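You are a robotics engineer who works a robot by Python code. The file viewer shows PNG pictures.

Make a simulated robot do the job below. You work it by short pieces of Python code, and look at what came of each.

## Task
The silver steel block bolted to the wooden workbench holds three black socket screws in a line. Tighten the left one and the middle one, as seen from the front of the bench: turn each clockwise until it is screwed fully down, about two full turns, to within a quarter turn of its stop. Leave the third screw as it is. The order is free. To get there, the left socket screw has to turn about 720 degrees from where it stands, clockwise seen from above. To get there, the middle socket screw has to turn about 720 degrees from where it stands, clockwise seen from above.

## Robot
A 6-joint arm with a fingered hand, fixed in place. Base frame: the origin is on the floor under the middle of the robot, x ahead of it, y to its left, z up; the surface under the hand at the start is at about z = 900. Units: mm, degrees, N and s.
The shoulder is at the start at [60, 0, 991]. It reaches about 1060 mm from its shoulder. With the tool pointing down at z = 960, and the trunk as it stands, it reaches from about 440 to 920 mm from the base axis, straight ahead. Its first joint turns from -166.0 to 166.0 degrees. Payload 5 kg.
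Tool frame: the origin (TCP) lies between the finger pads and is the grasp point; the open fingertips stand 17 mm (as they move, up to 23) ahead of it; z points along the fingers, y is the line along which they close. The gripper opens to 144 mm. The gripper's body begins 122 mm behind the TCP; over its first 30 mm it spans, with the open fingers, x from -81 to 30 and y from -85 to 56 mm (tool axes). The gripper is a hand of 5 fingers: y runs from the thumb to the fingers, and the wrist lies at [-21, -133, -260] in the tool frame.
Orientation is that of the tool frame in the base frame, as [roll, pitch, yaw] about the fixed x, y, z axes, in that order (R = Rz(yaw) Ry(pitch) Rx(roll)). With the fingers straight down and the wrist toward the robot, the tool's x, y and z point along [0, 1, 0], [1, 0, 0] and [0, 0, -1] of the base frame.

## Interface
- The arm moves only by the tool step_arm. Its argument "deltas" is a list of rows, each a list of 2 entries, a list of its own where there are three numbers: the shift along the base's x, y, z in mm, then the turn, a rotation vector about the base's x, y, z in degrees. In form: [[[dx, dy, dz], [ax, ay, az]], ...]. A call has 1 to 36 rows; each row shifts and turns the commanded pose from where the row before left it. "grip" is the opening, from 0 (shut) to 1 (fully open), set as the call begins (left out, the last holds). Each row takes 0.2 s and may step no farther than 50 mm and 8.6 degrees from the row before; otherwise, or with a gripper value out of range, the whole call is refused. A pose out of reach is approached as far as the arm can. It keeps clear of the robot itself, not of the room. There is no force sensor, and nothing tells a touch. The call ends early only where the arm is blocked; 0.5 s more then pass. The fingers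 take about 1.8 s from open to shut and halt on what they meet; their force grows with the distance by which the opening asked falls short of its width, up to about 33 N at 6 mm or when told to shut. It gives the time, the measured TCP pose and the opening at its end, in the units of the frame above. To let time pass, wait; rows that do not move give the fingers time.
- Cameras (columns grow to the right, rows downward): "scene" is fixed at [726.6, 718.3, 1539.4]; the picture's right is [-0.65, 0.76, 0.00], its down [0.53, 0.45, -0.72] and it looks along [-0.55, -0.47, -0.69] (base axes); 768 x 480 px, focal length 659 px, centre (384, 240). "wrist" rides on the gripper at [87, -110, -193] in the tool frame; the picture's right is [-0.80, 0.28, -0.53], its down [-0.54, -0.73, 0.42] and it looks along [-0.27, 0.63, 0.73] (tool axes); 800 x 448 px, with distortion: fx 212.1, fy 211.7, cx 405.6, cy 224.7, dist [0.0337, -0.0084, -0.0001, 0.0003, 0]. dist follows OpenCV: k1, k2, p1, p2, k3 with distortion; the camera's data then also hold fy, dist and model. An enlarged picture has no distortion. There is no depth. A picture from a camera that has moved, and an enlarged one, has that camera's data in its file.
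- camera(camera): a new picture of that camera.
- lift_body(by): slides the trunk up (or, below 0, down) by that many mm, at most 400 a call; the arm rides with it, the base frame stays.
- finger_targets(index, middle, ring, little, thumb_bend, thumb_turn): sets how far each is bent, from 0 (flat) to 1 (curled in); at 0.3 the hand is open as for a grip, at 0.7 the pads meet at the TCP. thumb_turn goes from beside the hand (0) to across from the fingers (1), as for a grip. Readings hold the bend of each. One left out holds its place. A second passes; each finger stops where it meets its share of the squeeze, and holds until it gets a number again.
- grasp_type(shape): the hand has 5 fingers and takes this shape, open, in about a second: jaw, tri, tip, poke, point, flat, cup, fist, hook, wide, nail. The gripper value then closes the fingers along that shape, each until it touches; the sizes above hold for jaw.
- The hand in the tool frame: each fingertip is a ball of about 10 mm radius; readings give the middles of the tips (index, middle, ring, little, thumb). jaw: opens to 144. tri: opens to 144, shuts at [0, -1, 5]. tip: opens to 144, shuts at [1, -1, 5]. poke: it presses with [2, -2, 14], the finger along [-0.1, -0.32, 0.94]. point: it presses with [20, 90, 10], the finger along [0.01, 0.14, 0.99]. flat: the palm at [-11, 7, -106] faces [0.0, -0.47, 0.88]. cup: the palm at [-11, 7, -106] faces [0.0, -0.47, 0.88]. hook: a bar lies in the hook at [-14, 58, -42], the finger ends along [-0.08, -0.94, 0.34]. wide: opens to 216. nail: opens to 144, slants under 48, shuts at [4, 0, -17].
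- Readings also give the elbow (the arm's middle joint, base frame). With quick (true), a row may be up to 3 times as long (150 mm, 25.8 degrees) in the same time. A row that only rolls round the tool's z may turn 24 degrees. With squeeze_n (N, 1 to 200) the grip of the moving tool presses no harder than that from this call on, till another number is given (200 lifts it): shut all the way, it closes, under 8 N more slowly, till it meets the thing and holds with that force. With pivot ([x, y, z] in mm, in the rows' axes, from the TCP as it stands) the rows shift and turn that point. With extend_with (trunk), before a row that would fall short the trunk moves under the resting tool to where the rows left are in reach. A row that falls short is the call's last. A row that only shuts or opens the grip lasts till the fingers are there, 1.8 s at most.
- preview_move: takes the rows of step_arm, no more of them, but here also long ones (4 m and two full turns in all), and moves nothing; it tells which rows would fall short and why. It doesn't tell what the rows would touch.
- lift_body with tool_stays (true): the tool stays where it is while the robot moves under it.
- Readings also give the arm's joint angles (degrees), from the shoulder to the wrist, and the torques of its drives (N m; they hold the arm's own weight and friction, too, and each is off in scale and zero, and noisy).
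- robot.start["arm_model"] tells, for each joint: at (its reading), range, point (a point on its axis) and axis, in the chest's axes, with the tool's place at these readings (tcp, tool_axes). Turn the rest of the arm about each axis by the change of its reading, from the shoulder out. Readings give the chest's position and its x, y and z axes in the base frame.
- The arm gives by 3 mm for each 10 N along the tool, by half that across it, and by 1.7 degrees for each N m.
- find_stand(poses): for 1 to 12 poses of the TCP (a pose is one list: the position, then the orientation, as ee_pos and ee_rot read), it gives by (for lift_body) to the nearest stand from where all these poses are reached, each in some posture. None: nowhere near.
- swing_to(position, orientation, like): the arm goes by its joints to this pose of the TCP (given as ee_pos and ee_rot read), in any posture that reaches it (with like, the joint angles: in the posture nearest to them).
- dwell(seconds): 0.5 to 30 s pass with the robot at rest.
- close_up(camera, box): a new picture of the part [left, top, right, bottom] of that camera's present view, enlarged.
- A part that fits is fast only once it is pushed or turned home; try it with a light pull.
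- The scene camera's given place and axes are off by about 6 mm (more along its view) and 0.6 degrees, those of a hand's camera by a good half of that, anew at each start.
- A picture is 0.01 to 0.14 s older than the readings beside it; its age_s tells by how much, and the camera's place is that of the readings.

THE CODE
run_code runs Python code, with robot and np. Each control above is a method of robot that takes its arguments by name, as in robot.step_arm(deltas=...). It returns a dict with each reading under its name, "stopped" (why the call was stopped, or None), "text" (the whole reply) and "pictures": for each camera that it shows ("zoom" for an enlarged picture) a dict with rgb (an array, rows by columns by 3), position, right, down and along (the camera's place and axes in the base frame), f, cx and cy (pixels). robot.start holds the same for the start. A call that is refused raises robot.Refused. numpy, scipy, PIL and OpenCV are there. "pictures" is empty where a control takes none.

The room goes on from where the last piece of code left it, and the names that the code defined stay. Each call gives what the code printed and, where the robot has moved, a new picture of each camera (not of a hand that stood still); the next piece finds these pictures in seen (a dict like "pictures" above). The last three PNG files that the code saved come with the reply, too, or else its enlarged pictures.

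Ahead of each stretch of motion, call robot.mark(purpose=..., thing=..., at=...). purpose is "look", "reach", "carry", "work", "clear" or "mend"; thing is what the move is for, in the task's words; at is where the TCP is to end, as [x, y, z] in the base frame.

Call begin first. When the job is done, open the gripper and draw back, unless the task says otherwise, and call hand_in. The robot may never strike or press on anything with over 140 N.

Request:
begin()

```text
The code runs in /workdir/runs/start0.
t: 0.0
ee_pos: [507.9, 356.9, 1133.1]
ee_rot: [-179.9, 0.0, 90.0]
grip_width: 143.6
shape: jaw
bend: [0.3, 0.3, 0.3, 0.3, 0.3, 0.97]
fingertips: [[8.9, 80.9, 5.2], [-16.3, 82.0, 5.8], [-39.1, 82.4, 0.4], [-61.1, 80.1, -25.5], [0.2, -82.8, 3.1]]
joint angles: [-46.8, 1.9, 0.0, 86.4, -50.9, 79.4, 29.6]
joint torques: [1.54, -20.49, 0.46, -18.82, -1.43, -1.86, 0.2]
elbow: [96.2, 35.1, 1343.9]
trunk travel left (down, up): [-400.0, 190.0]
chest position: [0.6, 2.3, 990.2]
chest axes: [[1.0, 0.0, -0.0005], [0.0, 1.0, -0.0013], [0.0005, 0.0013, 1.0]]
at 0 s; pictures: scene, wrist
```

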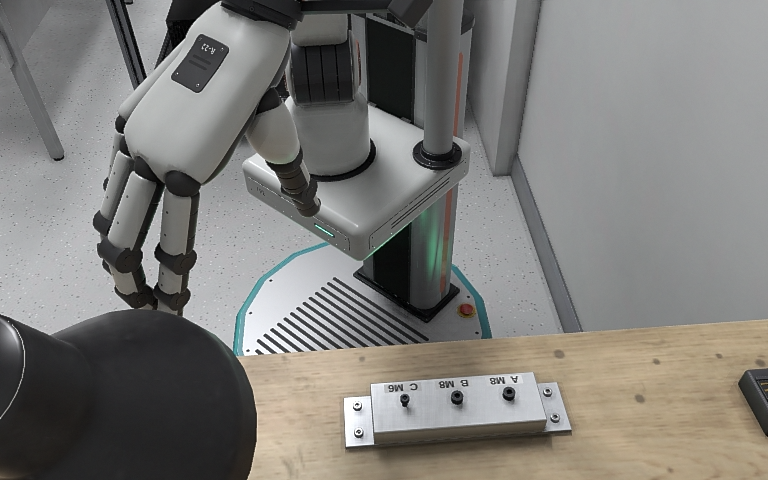

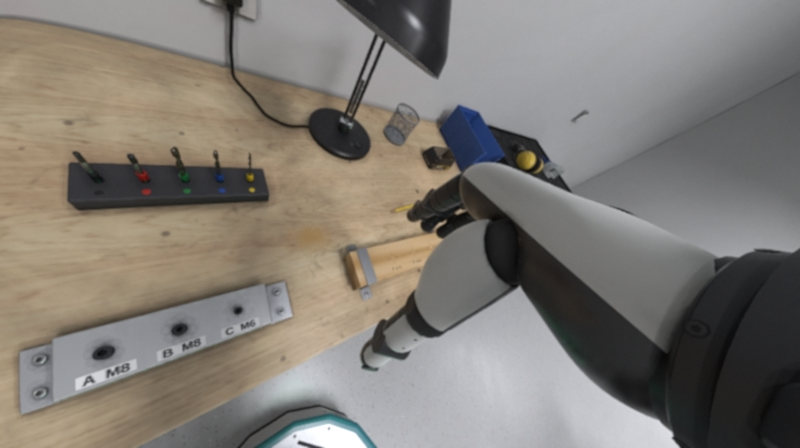

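```python
import pprint
s=robot.start
print(s.keys())
for k,v in s.items():
    if k not in('pictures','text'): print(k,v)
for c,p in s['pictures'].items():
    print(c,{k:(v if k!='rgb' else v.shape) for k,v in p.items()})
r=robot.close_up(camera='wrist',box=[50,120,290,240])
print(r['text'])
print({k:(v if k!='rgb' else v.shape) for k,v in r['pictures']['zoom'].items()})
r=robot.close_up(camera='scene',box=[330,350,590,470])
r=robot.close_up(camera='wrist',box=[0,260,310,430])
```

```text
dict_keys(['stopped', 'text', 't', 'ee_pos', 'ee_rot', 'grip_width', 'shape', 'bend', 'fingertips', 'joint angles', 'joint torques', 'elbow', 'trunk travel left (down, up)', 'chest position', 'chest axes', 'pictures', 'arm_model'])
stopped None
t 0.0
ee_pos [507.9, 356.9, 1133.1]
ee_rot [-179.9, 0.0, 90.0]
grip_width 143.6
shape jaw
bend [0.3, 0.3, 0.3, 0.3, 0.3, 0.97]
fingertips [[8.9, 80.9, 5.2], [-16.3, 82.0, 5.8], [-39.1, 82.4, 0.4], [-61.1, 80.1, -25.5], [0.2, -82.8, 3.1]]
joint angles [-46.8, 1.9, 0.0, 86.4, -50.9, 79.4, 29.6]
joint torques [1.54, -20.49, 0.46, -18.82, -1.43, -1.86, 0.2]
elbow [96.2, 35.1, 1343.9]
trunk travel left (down, up) [-400.0, 190.0]
chest position [0.6, 2.3, 990.2]
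chest axes [[1.0, 0.0, -0.0005], [0.0, 1.0, -0.0013], [0.0005, 0.0013, 1.0]]
arm_model {'at': [-46.75, 1.87, 0.0, 86.4, -50.89, 79.38, 29.63], 'range': [[-164.0, 164.0], [-84.0, 118.0], [0.0, 0.0], [2.0, 147.0], [-164.0, 164.0], [-164.0, 164.0], [-172.0, 172.0]], 'point': [[59.6, -1.0, -171.4], [59.5, -1.3, 0.3], [61.8, 1.1, 106.3], [94.0, 35.2, 352.6], [183.1, 129.9, 395.9], [374.1, 333.0, 404.6], [416.3, 333.1, 348.7]], 'axis': [[0.0005, 0.0013, -1.0], [-0.7284, 0.6851, 0.0005], [0.0, 0.0, 0.0], [-0.7284, 0.6851, 0.0005], [0.6848, 0.728, 0.0314], [-0.0411, 0.754, -0.6556], [0.6019, 0.0018, -0.7986]], 'slides': [False, False, False, False, False, False, False], 'tcp': [507.5, 354.8, 144.5], 'tool_axes': [[-0.0003, 1.0, 0.002], [1.0, 0.0003, 0.0001], [0.0001, 0.002, -1.0]]}
scene {'position': array([ 726.6,  718.3, 1539.4]), 'right': array([-0.6465,  0.7629,  0.    ]), 'down': array([ 0.5292,  0.4484, -0.7203]), 'along': array([-0.5495, -0.4657, -0.6936]), 'f': 659.4, 'cx': 384.0, 'cy': 240.0, 'age_s': 0.018, 'rgb': (480, 768, 3)}
wrist {'position': array([ 399.7,  444.6, 1327.2]), 'right': array([ 0.2839, -0.7964,  0.5341]), 'down': array([-0.7266, -0.5422, -0.4221]), 'along': array([ 0.6256, -0.2683, -0.7325]), 'f': 212.1, 'cx': 405.6, 'cy': 224.7, 'fy': 211.7, 'dist': array([ 0.0337, -0.0084, -0.0001,  0.0003,  0.    ]), 'model': 'radial', 'age_s': 0.045, 'rgb': (448, 800, 3)}
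3.44 times; it has an f, cx and cy of its own
{'position': array([ 399.7,  444.6, 1327.2]), 'right': array([ 0.2839, -0.7964,  0.5341]), 'down': array([-0.7266, -0.5422, -0.4221]), 'along': array([ 0.6256, -0.2683, -0.7325]), 'f': 728.8, 'cx': 1191.2, 'cy': 375.3, 'age_s': 0.045, 'rgb': (448, 800, 3)}
at 0 s; pictures: 002_zoom.png, 003_zoom.png, 004_zoom.png
```

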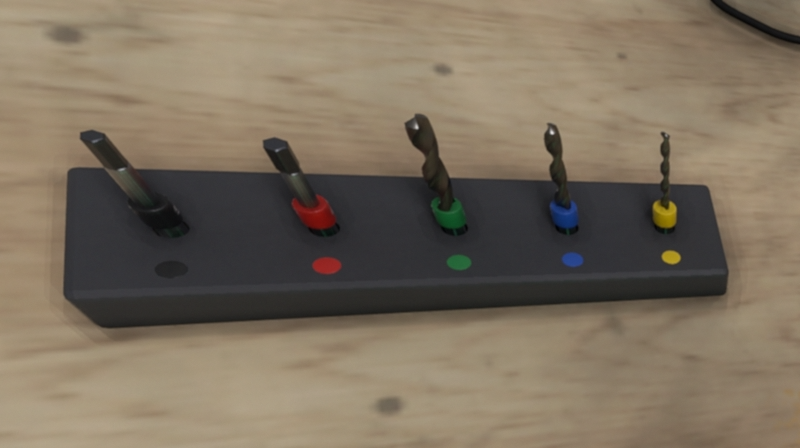

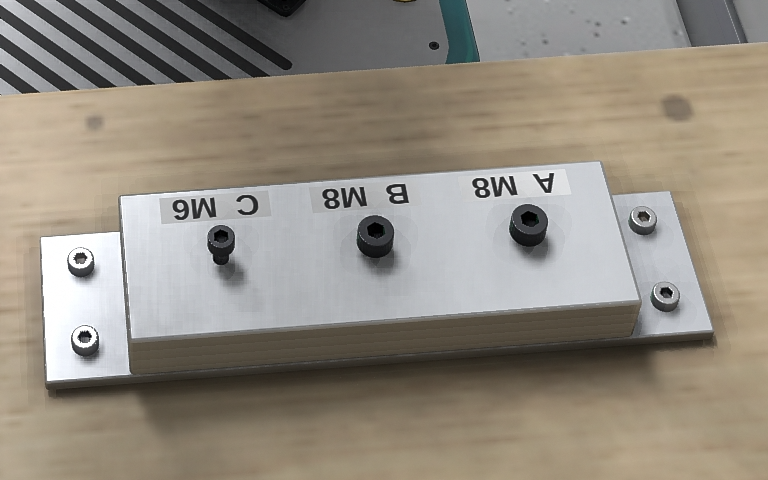

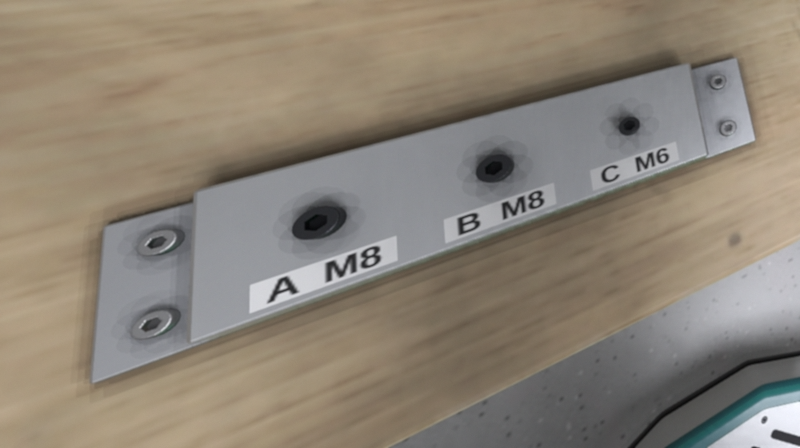

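```python
r=robot.close_up(camera='wrist',box=[55,135,195,215])
r=robot.close_up(camera='scene',box=[640,340,768,480])
r=robot.close_up(camera='wrist',box=[300,90,580,310])
```

```text
at 0 s; pictures: 005_zoom.png, 006_zoom.png, 007_zoom.png
```

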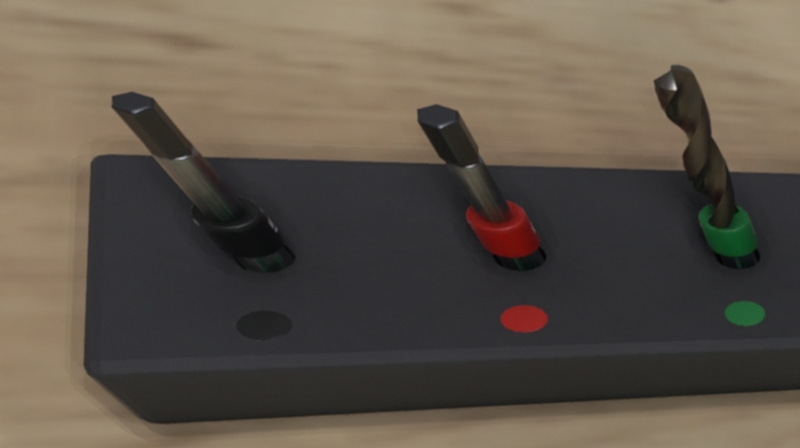

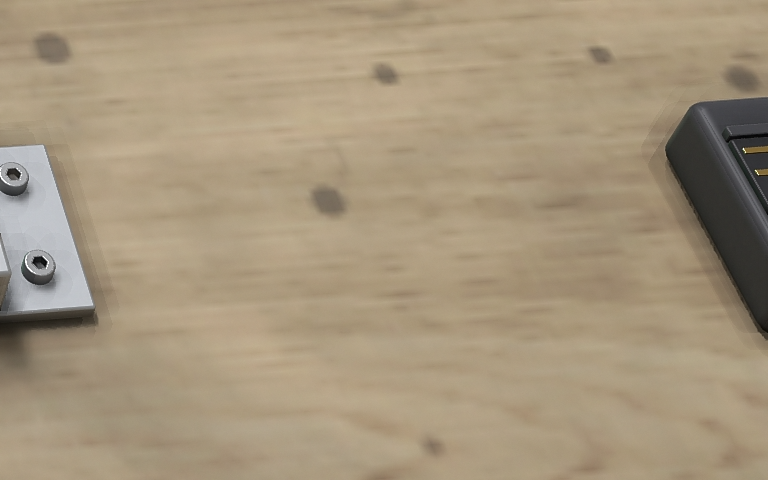

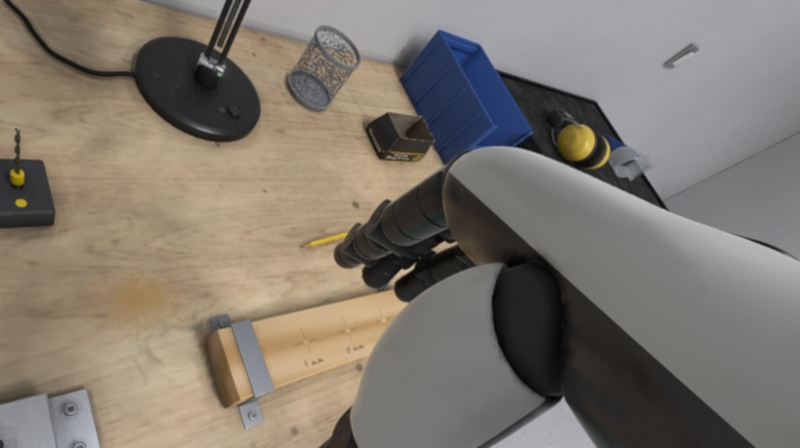

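```python
import cv2
from PIL import Image
from scipy.spatial.transform import Rotation as Rot
def ray(p,u,v):
    if 'dist' in p and p.get('dist') is not None:
        K=np.array([[p['f'],0,p['cx']],[0,p.get('fy',p['f']),p['cy']],[0,0,1.]])
        x,y=cv2.undistortPoints(np.array([[[u,v]]],float),K,np.array(p['dist'],float))[0,0]
    else:
        x,y=(u-p['cx'])/p['f'],(v-p['cy'])/p['f']
    d=x*np.array(p['right'])+y*np.array(p['down'])+np.array(p['along'])
    return np.array(p['position'],float),d/np.linalg.norm(d)
def proj(p,X):
    d=np.array(X,float)-p['position']
    c=np.array([d@p['right'],d@p['down'],d@p['along']])
    if 'dist' in p and p.get('dist') is not None:
        K=np.array([[p['f'],0,p['cx']],[0,p.get('fy',p['f']),p['cy']],[0,0,1.]])
        return cv2.projectPoints(c[None],np.zeros(3),np.zeros(3),K,np.array(p['dist'],float))[0][0,0]
    return np.array([p['cx']+p['f']*c[0]/c[2],p['cy']+p['f']*c[1]/c[2]])
def tri(rays):
    A=np.zeros((3,3));b=np.zeros(3)
    for o,d in rays:
        M=np.eye(3)-np.outer(d,d);A+=M;b+=M@o
    X=np.linalg.solve(A,b)
    return X,[np.linalg.norm(np.cross(X-o,d)) for o,d in rays]
def onz(p,u,v,z):
    o,d=ray(p,u,v);return o+d*(z-o[2])/d[2]
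Z={}
Z['sAB']=robot.close_up(camera='scene',box=[425,360,553,440])['pictures']['zoom']
Z['wAB']=robot.close_up(camera='wrist',box=[75,300,215,380])['pictures']['zoom']
Z['sAll']=robot.close_up(camera='scene',box=[330,350,590,470])['pictures']['zoom']
Z['wAll']=robot.close_up(camera='wrist',box=[0,260,310,430])['pictures']['zoom']
Image.fromarray(Z['sAB']['rgb']).save('a.png');Image.fromarray(Z['wAB']['rgb']).save('b.png')
pts={'A':((528,216),(316,222)),'B':((375,229),(493,167)),'C':((221,236),(628,124)),
'tl':((601,161),(191,342)),'tl2':((640,301),(196,192)),'tr':((119,196),(706,156)),'tr2':((131,339),(690,66)),
'b1':((643,216),(152,324)),'b2':((666,293),(157,241)),'b3':((80,258),(728,128)),'b4':((85,337),(717,81)),
'f1':((671,192),(91,382)),'f2':((713,332),(104,226)),'f3':((40,237),(755,141)),'f4':((45,383),(738,58))}
for k,(a,b) in pts.items():
    X,e=tri([ray(Z['sAll'],*a),ray(Z['wAll'],*b)]);print(k,X.round(1),np.round(e,1))
```

```text
A [352.4 563.6 947.9] [6.3 6.3]
B [391.3 525.5 949. ] [6. 6.]
C [430.  487.6 953.8] [5.6 5.6]
tl [306.8 567.8 934. ] [7. 7.]
tl2 [347.9 608.8 933.8] [6.5 6.5]
tr [432.6 442.9 938.7] [5.3 5.3]
tr2 [472.8 482.3 936.5] [6.1 6.1]
b1 [304.9 588.2 915.7] [6.8 6.8]
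b2 [327.8 611.  915.7] [6.7 6.7]
b3 [453.  441.1 921. ] [5.7 5.7]
b4 [475.3 463.7 920.4] [5.5 5.5]
f1 [284.7 589.7 909.4] [7. 7.]
f2 [326.6 631.  909.3] [6.5 6.5]
f3 [453.4 421.7 916. ] [5.5 5.5]
f4 [495.1 461.9 914.2] [6. 6.]
at 0 s; pictures: a.png, b.png
```

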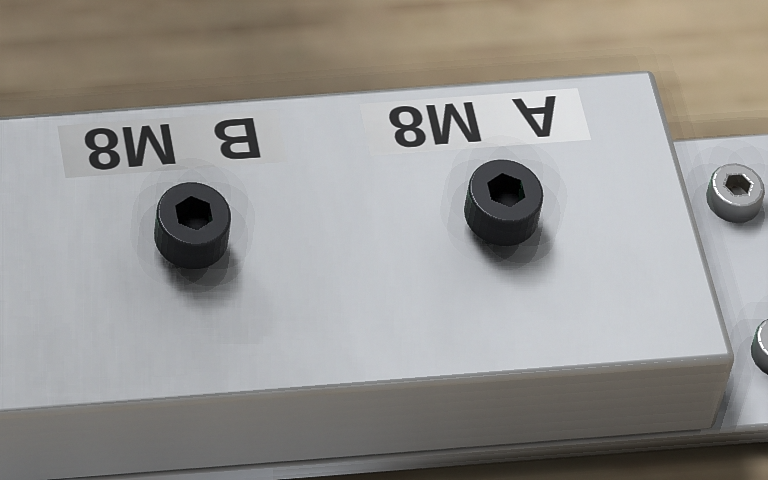

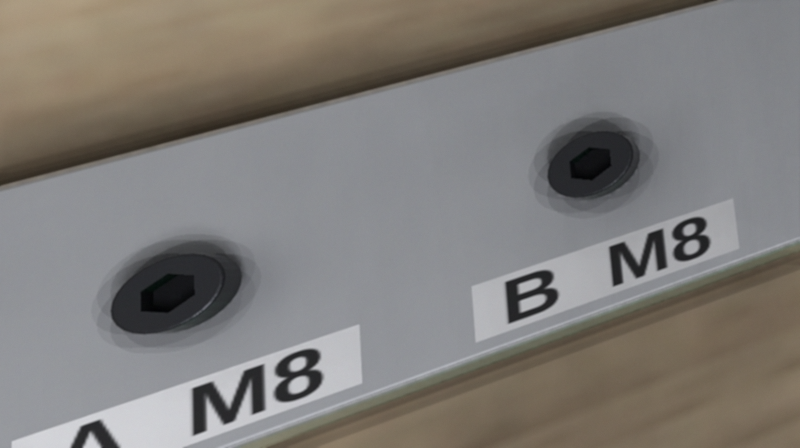

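```python
am=robot.start['arm_model']
AT=np.array(am['at']);PT=np.array(am['point']);AX=np.array(am['axis']);RG=np.array(am['range'])
T0=np.array(am['tcp']);R0=np.array(am['tool_axes']).T
CH=np.array(robot.start['chest position']);CA=np.array(robot.start['chest axes']).T
J=[0,1,3,4,5,6]
def fk(q,dz=0,allpts=False):
    R=np.eye(3);t=np.zeros(3);P=[]
    for i in J:
        P.append(CA@(R@PT[i]+t)+CH+[0,0,dz])
        a=AX[i]/np.linalg.norm(AX[i]);Ri=Rot.from_rotvec(a*np.radians(q[i]-AT[i])).as_matrix()
        t=t+R@(PT[i]-Ri@PT[i]);R=R@Ri
    p=CA@(R@T0+t)+CH+[0,0,dz];Rr=CA@R@R0
    return (p,Rr,P) if allpts else (p,Rr)
def ik(p,R,q0,dz=0):
    q=np.array(q0,float)
    for it in range(60):
        pp,RR=fk(q,dz);e=np.r_[p-pp,200*Rot.from_matrix(R@RR.T).as_rotvec()]
        if np.linalg.norm(e)<0.02:return q,True
        Jm=np.zeros((6,6))
        for k,i in enumerate(J):
            q2=q.copy();q2[i]+=0.01;p2,R2=fk(q2,dz);Jm[:,k]=np.r_[p2-pp,200*Rot.from_matrix(R2@RR.T).as_rotvec()]/0.01
        d=np.linalg.solve(Jm.T@Jm+1e-3*np.eye(6),Jm.T@e);d*=min(1,10/np.abs(d).max());q[J]+=d
    return q,False
def Rdown(yaw): return Rot.from_euler('xyz',[180,0,yaw],degrees=True).as_matrix()
np.set_printoptions(suppress=True,linewidth=160)
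for nm,P in (('A',[352,564,953]),):
  for dz in (0,150,-150):
    print(nm,dz)
    q90,ok=ik(np.array(P,float),Rdown(135),AT,dz)
    for sg in (1,-1):
        q=q90.copy()
        for y in range(135,135+sg*271,sg*5):
            q,ok=ik(np.array(P,float),Rdown(y),q,dz)
            lim=np.any((q<RG[:,0]-1e-6)|(q>RG[:,1]+1e-6))
            if y%30==15 or not ok or lim: print(y,q.round(0),ok,lim)
            if not ok or lim:break
W=robot.start['pictures']['wrist'];S=robot.start['pictures']['scene']
for n,uv,z in [('rackFL',(70,203),925),('rackFR',(268,194),925),('rackBL',(69,163),925),('black hole',(99,180),925),('red',(145,180),925),('green',(185,180),925),('yel',(250,180),925),('lampbase',(340,133),915),('wood',(350,270),920)]:
    print(n,onz(W,*uv,z).round())
Rs=Rot.from_euler('xyz',robot.start['ee_rot'],degrees=True).as_matrix()
for f in robot.start['fingertips']:
    X=np.array(robot.start['ee_pos'])+Rs@f;print(X.round(),proj(S,X).round(),proj(W,X).round())
```

```text
A 0
135 [-65.  11.   0. 101. -31.  40.  23.] True False
165 [-57.  13.   0.  99.   9.  40. -41.] True False
195 [-52.  20.   0.  89.  20.  62. -88.] True False
225 [ -50.   32.    0.   71.   11.   91. -121.] True False
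255 [ -52.   46.    0.   48.   -9.  124. -154.] True False
270 [ -54.   56.    0.   32.  -28.  148. -179.] True True
135 [-65.  11.   0. 101. -31.  40.  23.] True False
105 [-72.  16.   0.  94. -56.  63.  58.] True False
75 [-75.  27.   0.  80. -66.  92.  72.] True False
45 [-74.  40.   0.  59. -75. 124.  76.] True False
20 [ -72.   54.    0.   36. -103.  167.   57.] True True
A 150
135 [-65.  22.   0. 110. -47.  21.  52.] True False
165 [-57.  23.   0. 108.  34.  20. -57.] True False
195 [ -52.   30.    0.   97.   37.   46. -100.] True False
225 [ -50.   40.    0.   81.   22.   74. -127.] True False
255 [ -52.   51.    0.   61.    2.  103. -153.] True False
275 [ -55.   60.    0.   46.  -15.  123. -175.] True True
135 [-65.  22.   0. 110. -47.  21.  52.] True False
105 [-72.  26.   0. 103. -63.  47.  81.] True False
75 [-75.  35.   0.  89. -63.  75.  91.] True False
45 [-74.  46.   0.  70. -64. 103.  96.] True False
15 [-71.  58.   0.  48. -69. 132.  98.] True False
-10 [-67.  70.   0.  27. -87. 168.  88.] True True
A -150
135 [-65.   8.   0.  83. -32.  63.   8.] True False
165 [-57.  10.   0.  81.  -4.  63. -40.] True False
195 [-52.  19.   0.  70.   7.  83. -82.] True False
225 [ -50.   34.    0.   48.   -1.  115. -119.] True False
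245 [ -51.   59.    0.    4.  -34.  166. -159.] False True
135 [-65.   8.   0.  83. -32.  63.   8.] True False
105 [-72.  14.   0.  76. -56.  84.  38.] True False
75 [-75.  26.   0.  59. -75. 115.  49.] True False
45 [ -74.   48.    0.   24. -125.  177.   16.] False True
rackFL [470. 713. 925.]
rackFR [617. 571. 925.]
rackBL [510. 756. 925.]
black hole [508. 721. 925.]
red [536. 693. 925.]
green [565. 665. 925.]
yel [623. 608. 925.]
lampbase [890. 565. 915.]
wood [568. 370. 920.]
[ 589.  366. 1128.] [158. 322.] [413. 217.]
[ 590.  341. 1127.] [139. 308.] [427. 227.]
[ 590.  318. 1133.] [120. 290.] [442. 234.]
[ 588.  296. 1158.] [ 98. 254.] [467. 236.]
[ 425.  357. 1130.] [298. 211.] [373. 355.]
at 0 s; pictures: none, as the robot has not moved
```

```python
Image.fromarray(W['rgb'][0:140,300:500]).resize((1000,700),Image.BICUBIC).save('a.png')
Image.fromarray(S['rgb'][280:480,0:300]).resize((900,600),Image.BICUBIC).save('b.png')
Z['sT']=robot.close_up(camera='scene',box=[230,130,358,240])['pictures']['zoom']
Image.fromarray(Z['sT']['rgb']).save('c.png')
```

```text
at 0 s; pictures: a.png, b.png, c.png
```

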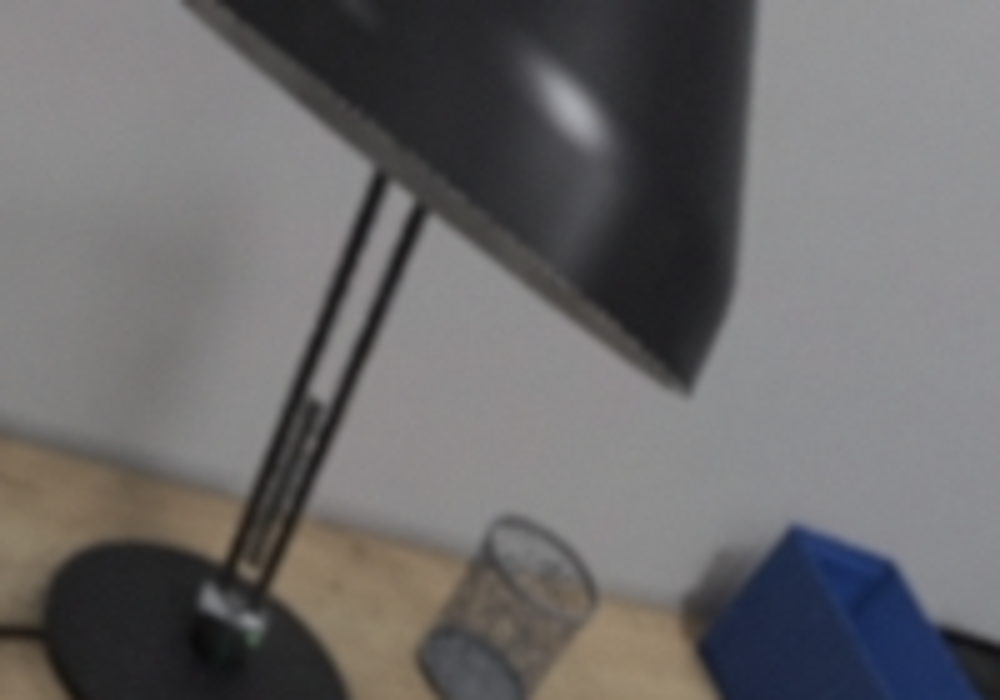

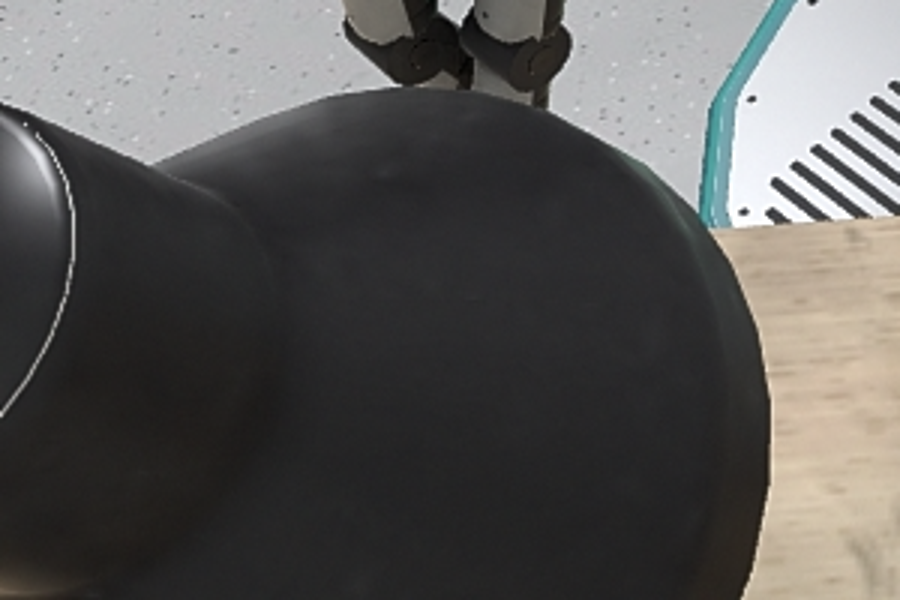

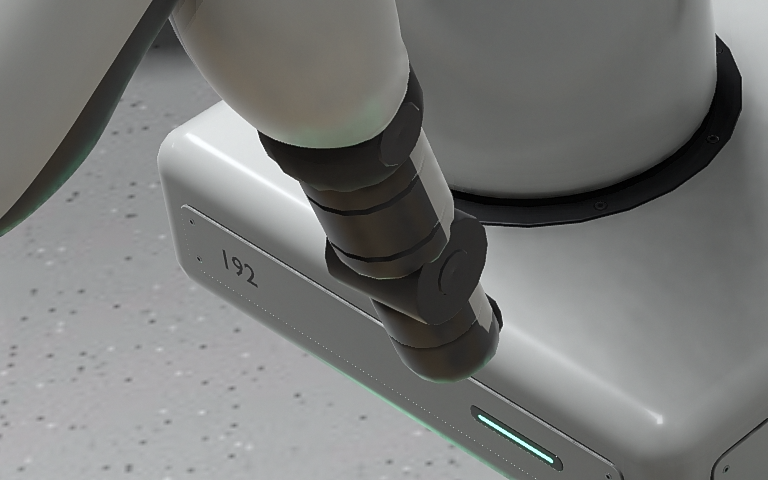

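```python
from scipy.optimize import least_squares
sp=[(x/3,280+y/3) for x,y in [(420,87),(530,105),(645,167),(710,235),(750,310),(771,410),(765,510),(742,595)]]
wp=[(300+x/5,y/5) for x,y in [(182,3),(380,168),(560,310),(690,395)]]
def circ(x):
    c=x[:3];n=np.array([x[3],x[4],-1.]);n/=np.linalg.norm(n);a=np.cross(n,[1,0,0]);a/=np.linalg.norm(a);b=np.cross(n,a)
    t=np.linspace(0,2*np.pi,721);return c+x[5]*(np.outer(np.cos(t),a)+np.outer(np.sin(t),b))
def projN(p,X):
    d=np.array(X,float)-p['position'];c=np.c_[d@p['right'],d@p['down'],d@p['along']]
    if p.get('dist') is not None:
        K=np.array([[p['f'],0,p['cx']],[0,p.get('fy',p['f']),p['cy']],[0,0,1.]])
        return cv2.projectPoints(c,np.zeros(3),np.zeros(3),K,np.array(p['dist'],float))[0][:,0]
    return np.c_[p['cx']+p['f']*c[:,0]/c[:,2],p['cy']+p['f']*c[:,1]/c[:,2]]
def res(x):
    C=circ(x);a=projN(S,C);b=projN(W,C)
    r=[np.linalg.norm(a-q,axis=1).min() for q in sp]+[np.linalg.norm(b-q,axis=1).min() for q in wp]
    r.append(b[:,0].max()-438);r.append(b[:,1].max()-79)
    return r
for x0 in ([650,520,1280,0,0,70],[650,560,1330,-.3,-.3,60],[640,500,1250,-.3,.2,80]):
    o=least_squares(res,x0,diff_step=1e-3,x_scale=[10,10,10,.1,.1,5]);print(o.x.round(2),o.cost)
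    C=circ(o.x);print(' min z',C[:,2].min(),'min horiz dist to B',np.linalg.norm(C[:,:2]-[391,525],axis=1).min(),C[np.linalg.norm(C[:,:2]-[391,525],axis=1).argmin()])
```

```text
[ 679.81  505.11 1230.77   -0.36   -0.15   68.39] 17.360737478486307
 min z 1206.1171776761637 min horiz dist to B 224.80369598090135 [ 615.45748622  512.52848812 1252.70638822]
[ 680.72  506.78 1232.26   -0.39   -0.12   68.8 ] 15.268171857039743
 min z 1206.171204783668 min horiz dist to B 226.01040031125453 [ 616.70465995  513.2480841  1256.64151085]
[ 680.35  504.5  1231.12   -0.3    -0.13   68.95] 25.261261697614078
 min z 1209.5052566798418 min horiz dist to B 223.89866866982916 [ 614.4724809   511.19188237 1250.33385164]
at 0 s; pictures: none, as the robot has not moved
```

```python
for nm,P in (('A',[352,564,953]),('B',[391,525,953])):
  for dz in (60,100,130):
    q90,ok=ik(np.array(P,float),Rdown(135),AT,dz);out={}
    for sg in (1,-1):
        q=q90.copy()
        for y in range(135,135+sg*271,sg*5):
            q,ok=ik(np.array(P,float),Rdown(y),q,dz)
            if not ok or np.any((q<RG[:,0]-1e-6)|(q>RG[:,1]+1e-6)):break
            out[y]=q.copy()
    ys=sorted(out);Q=np.array([out[y] for y in ys])
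    print(nm,dz,ys[0],ys[-1],'max ratio',(np.abs(np.diff(Q,axis=0)).max(0)/5).round(1),'minJ6',Q[:,5].min().round())
    for y in (10,260):
        if y in out: print('   ',y,out[y].round(),[p.round() for p in fk(out[y],dz,True)[2][2:5]])
print(onz(S,745,372,935).round(),onz(S,768,432,900).round(),onz(S,512,175,0).round(),onz(S,565,330,0).round())
```

```text
A 60 10 265 max ratio [0.3 0.6 0.  1.  1.9 2.2 2.8] minJ6 27.0
    10 [-70.  58.   0.  36. -93. 163.  73.] [array([ 169.,  304., 1202.]), array([ 214.,  430., 1233.]), array([ 308.,  692., 1213.])]
    260 [ -53.   49.    0.   51.   -8.  120. -159.] [array([ 238.,  235., 1250.]), array([ 321.,  344., 1265.]), array([ 487.,  562., 1213.])]
A 100 5 270 max ratio [0.3 0.5 0.  0.9 2.4 1.7 3.3] minJ6 21.0
    10 [-70.  59.   0.  41. -79. 148.  88.] [array([ 169.,  305., 1241.]), array([ 215.,  433., 1258.]), array([ 308.,  692., 1213.])]
    260 [ -53.   51.    0.   55.   -5.  114. -158.] [array([ 241.,  239., 1284.]), array([ 324.,  348., 1287.]), array([ 487.,  562., 1213.])]
A 130 0 270 max ratio [0.3 0.5 0.  0.9 3.  1.5 4. ] minJ6 16.0
    10 [-70.  60.   0.  43. -73. 141.  94.] [array([ 170.,  307., 1266.]), array([ 216.,  436., 1275.]), array([ 308.,  692., 1213.])]
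    260 [ -53.   52.    0.   56.   -3.  110. -158.] [array([ 244.,  242., 1307.]), array([ 327.,  351., 1302.]), array([ 487.,  562., 1213.])]
B 60 0 265 max ratio [0.3 0.4 0.  0.8 2.  1.7 2.9] minJ6 26.0
    10 [-66.  51.   0.  48. -79. 145.  86.] [array([ 181.,  276., 1241.]), array([ 236.,  401., 1258.]), array([ 347.,  653., 1213.])]
    260 [ -48.   48.    0.   53.  -11.  122. -165.] [array([ 253.,  217., 1257.]), array([ 344.,  319., 1269.]), array([ 526.,  523., 1213.])]
B 100 -10 265 max ratio [0.3 0.4 0.  0.7 2.6 1.5 3.5] minJ6 20.0
    10 [-66.  52.   0.  52. -72. 136.  94.] [array([ 183.,  280., 1275.]), array([ 238.,  405., 1281.]), array([ 347.,  653., 1213.])]
    260 [ -48.   50.    0.   57.   -8.  116. -164.] [array([ 256.,  221., 1290.]), array([ 348.,  323., 1291.]), array([ 526.,  523., 1213.])]
B 130 -20 265 max ratio [0.3 0.4 0.  0.7 3.2 1.2 4.2] minJ6 15.0
    10 [-66.  54.   0.  53. -68. 131.  99.] [array([ 184.,  283., 1298.]), array([ 240.,  409., 1296.]), array([ 347.,  653., 1213.])]
    260 [ -48.   51.    0.   58.   -6.  112. -163.] [array([ 260.,  224., 1313.]), array([ 351.,  327., 1306.]), array([ 526.,  523., 1213.])]
[151. 748. 935.] [180. 796. 900.] [-1071.  -176.     0.] [-546.  339.    0.]
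at 0 s; pictures: none, as the robot has not moved
```

```python
LOG=[]
def show(r,keys=('t','stopped','ee_pos','ee_rot','grip_width','bend','fingertips','joint angles','joint torques')):
    LOG.append(r)
    for k in keys: print(k,r.get(k))
def RR(r): return Rot.from_euler('xyz',r['ee_rot'],degrees=True).as_matrix()
robot.mark(purpose='reach',thing='left socket screw',at=[352,564,955])
r=robot.lift_body(by=90,tool_stays=True);show(r,('t','stopped','ee_pos','ee_rot','chest position'))
r=robot.grasp_type(shape='tri');show(r)
p0=np.array(r['ee_pos']);p1=np.array([400,500,1060.])
n=12
rows=[[list((p1-p0)/n),[0,0,96/n]]]*n
print(robot.preview_move(deltas=rows)['text'])
r=robot.step_arm(deltas=rows,grip=0.22);show(r);print(r['pictures'].keys())
```

```text
t 1.9
stopped None
ee_pos [507.6, 356.4, 1132.8]
ee_rot [-179.9, 0.1, 90.0]
chest position [-0.0, 0.9, 1078.0]
t 2.8
stopped None
ee_pos [507.5, 356.4, 1133.3]
ee_rot [-179.9, 0.1, 90.0]
grip_width 142.2
bend [0.31, 0.3, 0.94, 0.93, 0.31, 0.97]
fingertips [[12.3, 81.3, 6.0], [-12.8, 81.8, 7.0], [-36.5, -9.9, -74.8], [-52.6, -12.4, -81.1], [0.2, -82.8, 3.1]]
joint angles [-46.8, 1.6, 0.0, 98.9, -49.8, 66.5, 41.0]
joint torques [1.48, -19.72, 0.28, -18.83, -1.37, -1.85, 0.21]
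every row is in reach
fingertips at the last pose, as now bent (base frame): [[380.0, 580.0, 1056.0], [404.0, 583.0, 1055.0], [437.0, 494.0, 1136.0], [453.0, 493.0, 1142.0], [409.0, 418.0, 1058.0]]
t 6.6
stopped None
ee_pos [400.4, 498.2, 1061.2]
ee_rot [-180.0, -0.1, -173.9]
grip_width 31.1
bend [0.61, 0.61, 0.95, 0.96, 0.61, 1.0]
fingertips [[11.7, 25.9, 6.4], [-13.6, 26.4, 5.8], [-34.6, -9.9, -78.8], [-52.1, -10.9, -87.4], [0.4, -27.3, 4.0]]
joint angles [-44.3, 13.7, 0.0, 94.4, 19.6, 62.1, -85.9]
joint torques [1.23, -25.83, 0.65, -18.42, 1.12, -0.31, 0.13]
dict_keys([])
at 7 s; pictures: scene, wrist
```

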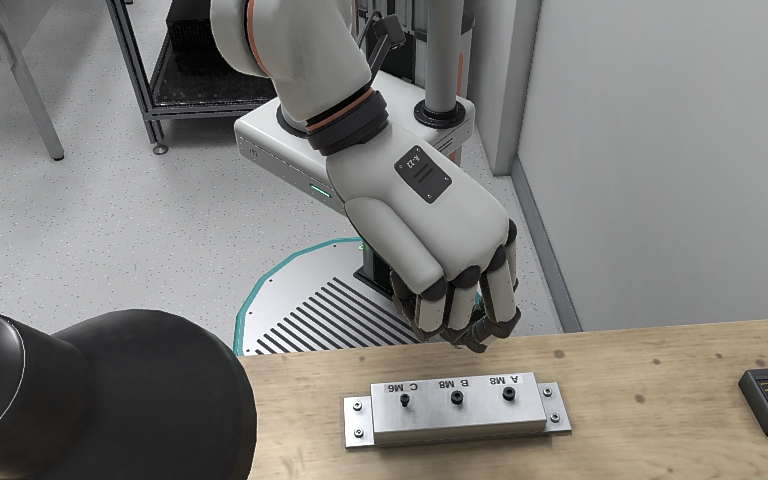

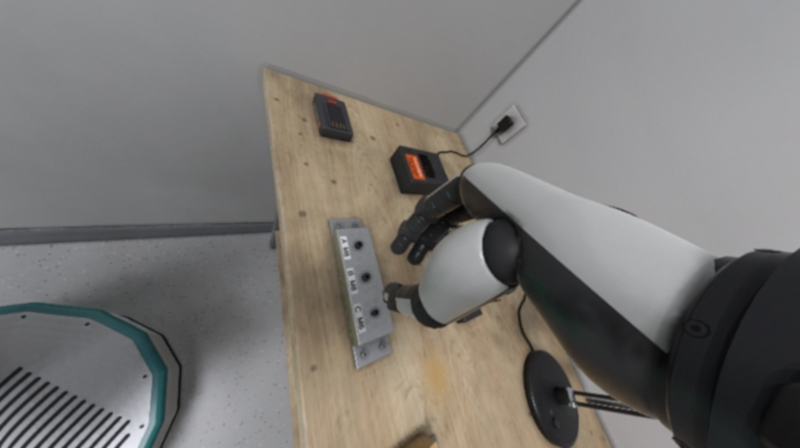

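```python
R2=r;W2=seen['wrist'];S2=seen['scene']
Z['w2']=robot.close_up(camera='wrist',box=[290,210,450,375])['pictures']['zoom']
Z['w2b']=robot.close_up(camera='wrist',box=[320,225,454,320])['pictures']['zoom']
Z['s2']=robot.close_up(camera='scene',box=[400,280,528,360])['pictures']['zoom']
for k in ('w2','w2b','s2'):print({a:(v if a!='rgb' else v.shape) for a,v in Z[k].items()})
def tipsW(r): return np.array(r['ee_pos'])+np.array(r['fingertips'])@RR(r).T
def draw(p,pts,fn,rad=None,scale=1):
    im=cv2.resize(p['rgb'].copy(),None,fx=scale,fy=scale,interpolation=cv2.INTER_CUBIC)
    for X in pts:
        u=(proj(p,X)+.5)*scale-.5
        cv2.drawMarker(im,(int(round(u[0])),int(round(u[1]))),(255,0,0),cv2.MARKER_CROSS,9,1)
        if rad:
            d=np.array(X)-p['position'];n=d/np.linalg.norm(d);a=np.cross(n,[0,0,1]);a/=np.linalg.norm(a);b=np.cross(n,a)
            t=np.linspace(0,2*np.pi,60);C=(projN(p,X+rad*(np.outer(np.cos(t),a)+np.outer(np.sin(t),b)))+.5)*scale-.5
            cv2.polylines(im,[np.round(C*16).astype(np.int32)],True,(0,255,0),1,cv2.LINE_AA,4)
    Image.fromarray(im).save(fn)
draw(Z['w2'],[],'a.png',scale=2)
draw(Z['w2b'],tipsW(R2)[[0,1,4]],'b.png',10,scale=1.5)
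draw(Z['s2'],tipsW(R2)[[0,1,4]],'c.png',10)
```

```text
{'position': array([ 326. ,  379.5, 1256.4]), 'right': array([0.7636, 0.3663, 0.5316]), 'down': array([ 0.6142, -0.6659, -0.4234]), 'along': array([ 0.1989,  0.65  , -0.7335]), 'f': 582.6, 'cx': 496.4, 'cy': 40.4, 'age_s': 0.02, 'rgb': (448, 800, 3)}
{'position': array([ 326. ,  379.5, 1256.4]), 'right': array([0.7636, 0.3663, 0.5316]), 'down': array([ 0.6142, -0.6659, -0.4234]), 'along': array([ 0.1989,  0.65  , -0.7335]), 'f': 1005.0, 'cx': 487.3, 'cy': -1.4, 'age_s': 0.02, 'rgb': (448, 800, 3)}
{'position': array([ 726.6,  718.3, 1539.4]), 'right': array([-0.6465,  0.7629,  0.    ]), 'down': array([ 0.5292,  0.4484, -0.7203]), 'along': array([-0.5495, -0.4657, -0.6936]), 'f': 3956.4, 'cx': -96.0, 'cy': -240.0, 'age_s': 0.027, 'rgb': (480, 768, 3)}
at 7 s; pictures: a.png, b.png, c.png
```

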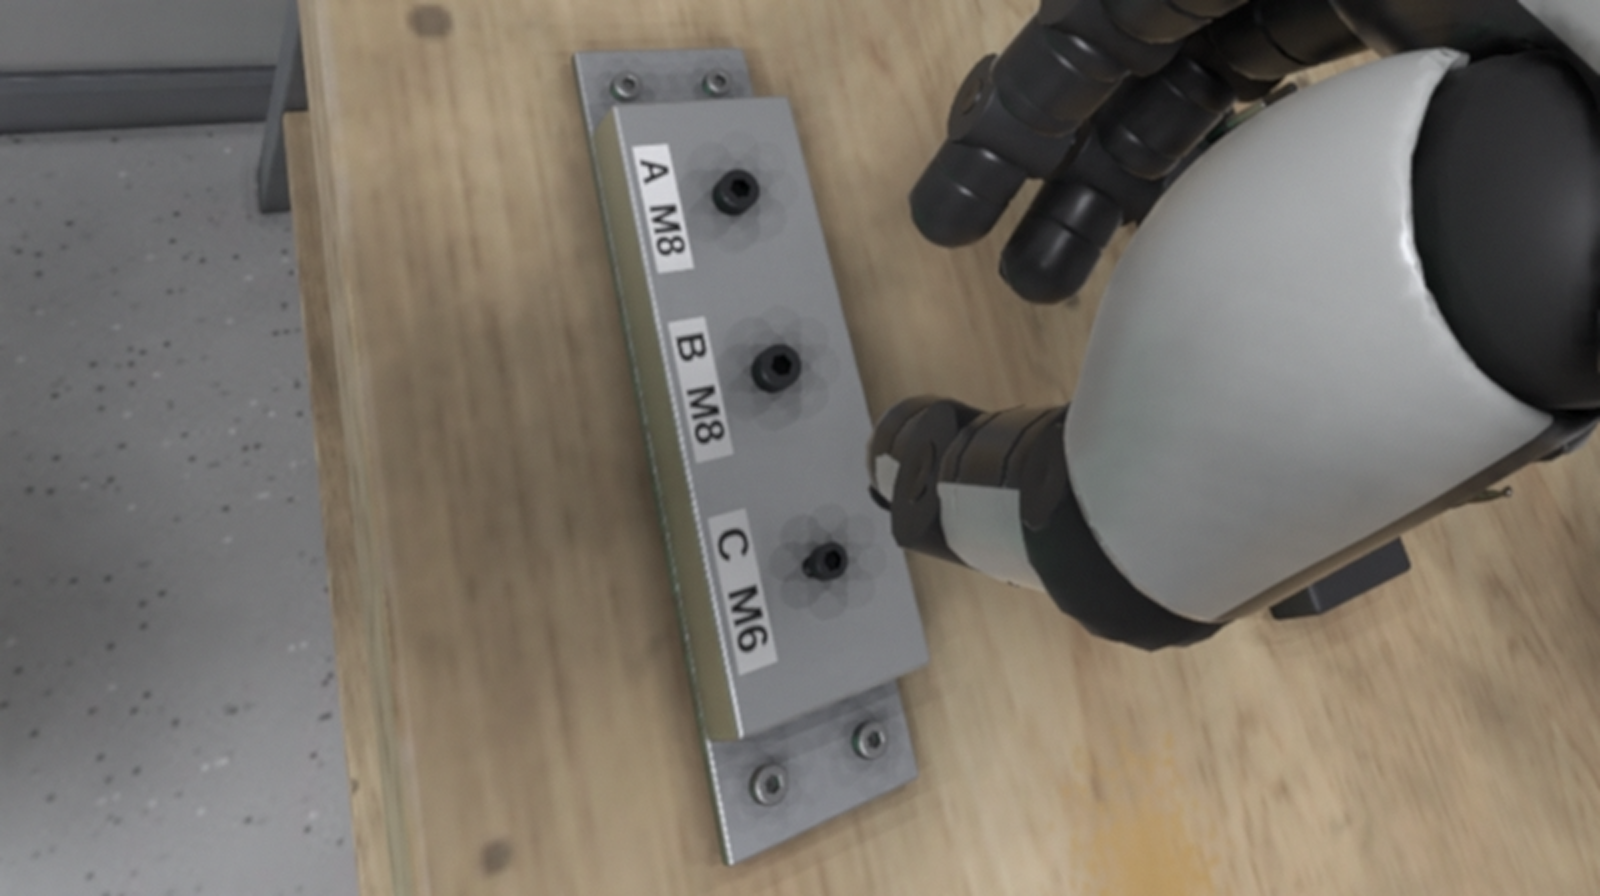

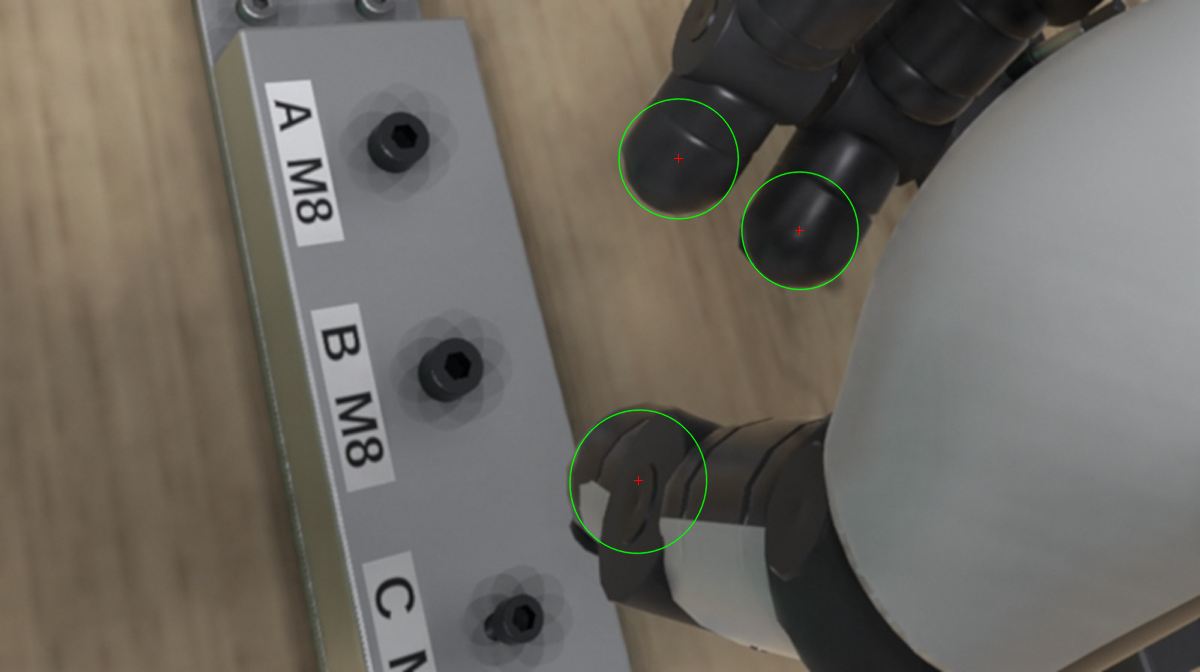

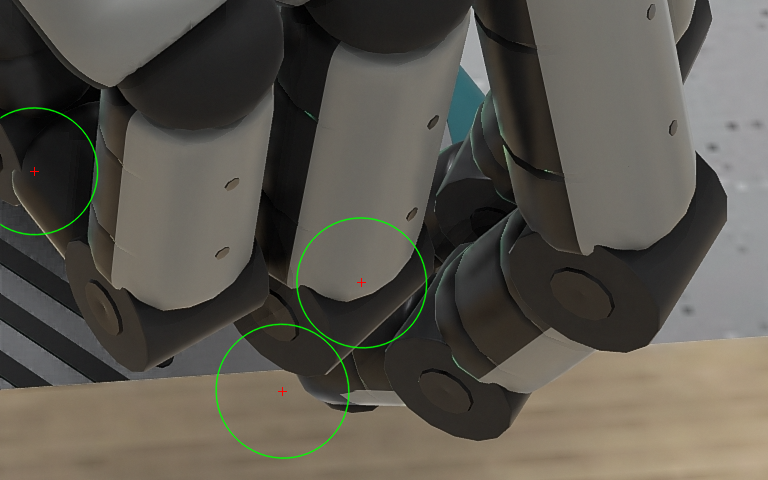

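```python
def h(x,y): return ((x+.5)/2-.5,(y+.5)/2-.5)
w2pts={'A':h(740,187),'B':h(781,364),'C':h(832,560),'tl':h(616,106),'tl2':h(786,97),'tr':h(742,737),'tr2':h(929,662),
'b1':h(627,84),'b2':h(719,80),'b3':h(771,784),'b4':h(873,739),'f1':h(575,54),'f2':h(739,48),'f3':h(731,862),'f4':h(917,775)}
OBS=[]  # (kind,pic,Rtool,name,uv)
Rs0=RR(robot.start)
for k,(a,b) in pts.items():
    OBS.append(('s',Z['sAll'],None,k,a));OBS.append(('w',Z['wAll'],Rs0,k,b));OBS.append(('w',Z['w2'],RR(R2),k,w2pts[k]))
FIX=[('w',Z['w2b'],RR(R2),tipsW(R2)[0],(677/1.5,157/1.5),3),('w',Z['w2b'],RR(R2),tipsW(R2)[1],(797/1.5,232/1.5),3),
     ('s',Z['sT'],None,tipsW(robot.start)[4],(445,328),6)]
def corr(kind,p,Rt,x):
    e=x[:6] if kind=='w' else x[6:12]
    dt,dr=(Rt@e[:3],Rt@e[3:]) if kind=='w' else (e[:3],e[3:])
    Q=Rot.from_rotvec(np.radians(dr)).as_matrix();q=dict(p)
    q['position']=p['position']+dt
    for k in('right','down','along'):q[k]=Q@p[k]
    return q
def bundle():
    names=sorted({o[3] for o in OBS})
    X0=[tri([ray(o[1],*o[4]) for o in OBS if o[3]==n])[0] for n in names]
    views={}
    for o in OBS:
        if o[0]=='w':views.setdefault(tuple(o[1]['position']),len(views))
    nv=len(views);n0=12+6*nv
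    def cam(kind,p,Rt,x):
        q=corr(kind,p,Rt,x)
        if kind=='w':
            i=views[tuple(p['position'])];e=x[12+6*i:18+6*i];q=corr('s',q,None,np.r_[np.zeros(6),e])
        return q
    def f(x):
        P=dict(zip(names,x[n0:].reshape(-1,3)));r=[]
        for kind,p,Rt,n,uv in OBS: r+=list((proj(cam(kind,p,Rt,x),P[n])-uv)/1.0)
        for kind,p,Rt,X,uv,sg in FIX: r+=list((proj(corr(kind,p,Rt,x),X)-uv)/sg)
        r+=list(x[:3]/2.5)+list(x[3:6]/.3)+list(x[6:9]/6)+list(x[9:12]/.6)
        for i in range(nv): r+=list(x[12+6*i:15+6*i]/.4)+list(x[15+6*i:18+6*i]/.06)
        for g in (['tl','tl2','tr','tr2'],['b1','b2','b3','b4'],['f1','f2','f3','f4'],['A','B']):
            z=np.array([P[k][2] for k in g]);r+=list((z-z.mean())/.3)
        return np.array(r)
    o=least_squares(f,np.r_[np.zeros(n0),np.ravel(X0)],loss='soft_l1')
    cov=np.linalg.inv(o.jac.T@o.jac);sd=np.sqrt(np.diag(cov))
    P=dict(zip(names,o.x[n0:].reshape(-1,3)));SD=dict(zip(names,sd[n0:].reshape(-1,3)))
    print('cost',o.cost,'wrist',o.x[:6].round(2),'scene',o.x[6:12].round(2))
    for n in names:print(n,P[n].round(1),SD[n].round(1))
    return o.x,P
XC,P=bundle()
print(np.linalg.norm(P['A']-P['B']),np.linalg.norm(P['tl']-P['tr']),np.linalg.norm(P['tl']-P['tl2']))
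```

```text
cost 15.09890046650838 wrist [-1.    0.05  0.72 -0.21  0.23  0.07] scene [ 1.27 -2.2  -0.55 -0.18 -0.85  0.36]
A [357.7 561.  941.9] [0.9 1.6 2.7]
B [396.6 522.7 941.8] [0.8 1.3 2.7]
C [435.4 484.1 944.6] [0.8 1.  2.7]
b1 [310.8 585.4 910.8] [1.1 2.  3.1]
b2 [333.6 608.3 910.8] [1.1 2.1 3.1]
b3 [459.3 437.1 910.7] [0.8 0.7 3.1]
b4 [481.9 460.  910.8] [1.  0.9 3.1]
f1 [291.1 586.7 905.1] [1.2 2.  3.1]
f2 [332.6 628.3 905.2] [1.2 2.3 3.1]
f3 [460.  417.5 905.3] [0.9 0.7 3.1]
f4 [502.  459.  905.2] [1.1 0.9 3.1]
tl [313.  565.  929.6] [1.1 1.8 2.9]
tl2 [353.8 606.2 929.6] [1.  2.  2.9]
tr [439.  439.2 929.6] [0.8 0.8 2.9]
tr2 [479.7 480.  929.6] [1.1 1.  2.9]
54.61821014508575 178.00538780351016 57.998675528782755
at 7 s; pictures: none, as the robot has not moved
```

```python
CT=np.array([-0.7,2.3,0.])   # screw axis in the tool frame
def rows_to(r,p1,R1,n):
    p0=np.array(r['ee_pos']);rv=np.degrees(Rot.from_matrix(R1@RR(r).T).as_rotvec())
    return [[list((np.array(p1)-p0)/n),list(rv/n)] for i in range(n)]
R1=Rdown(258);p1=np.r_[P['A'][:2],970]-R1@CT
robot.mark(purpose='reach',thing='left socket screw',at=[float(p1[0]),float(p1[1]),947])
r=robot.step_arm(deltas=rows_to(R2,p1,R1,9));show(r);print(p1)
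R3=r
Z['w3']=robot.close_up(camera='wrist',box=[340,235,474,310])['pictures']['zoom']
Z['w3a']=robot.close_up(camera='wrist',box=[280,200,540,400])['pictures']['zoom']
draw(corr('w',Z['w3'],RR(r),XC),list(tipsW(r)[[0,1,4]])+[P['A']],'a.png',scale=2)
draw(corr('w',Z['w3a'],RR(r),XC),list(P.values()),'b.png',scale=2)
```

```text
t 8.9
stopped None
ee_pos [359.2, 560.8, 970.8]
ee_rot [180.0, 0.4, -102.3]
grip_width 31.1
bend [0.61, 0.61, 0.95, 0.96, 0.61, 1.0]
fingertips [[11.7, 25.9, 6.4], [-13.6, 26.4, 5.8], [-34.6, -9.9, -78.8], [-52.1, -10.9, -87.4], [0.4, -27.3, 4.0]]
joint angles [-51.7, 48.4, 0.0, 54.3, -5.6, 115.8, -157.2]
joint torques [2.04, -34.02, -0.07, -15.2, 1.45, 1.75, 0.08]
[359.78799283 559.81426733 970.        ]
at 9 s; pictures: scene, wrist, a.png, b.png
```

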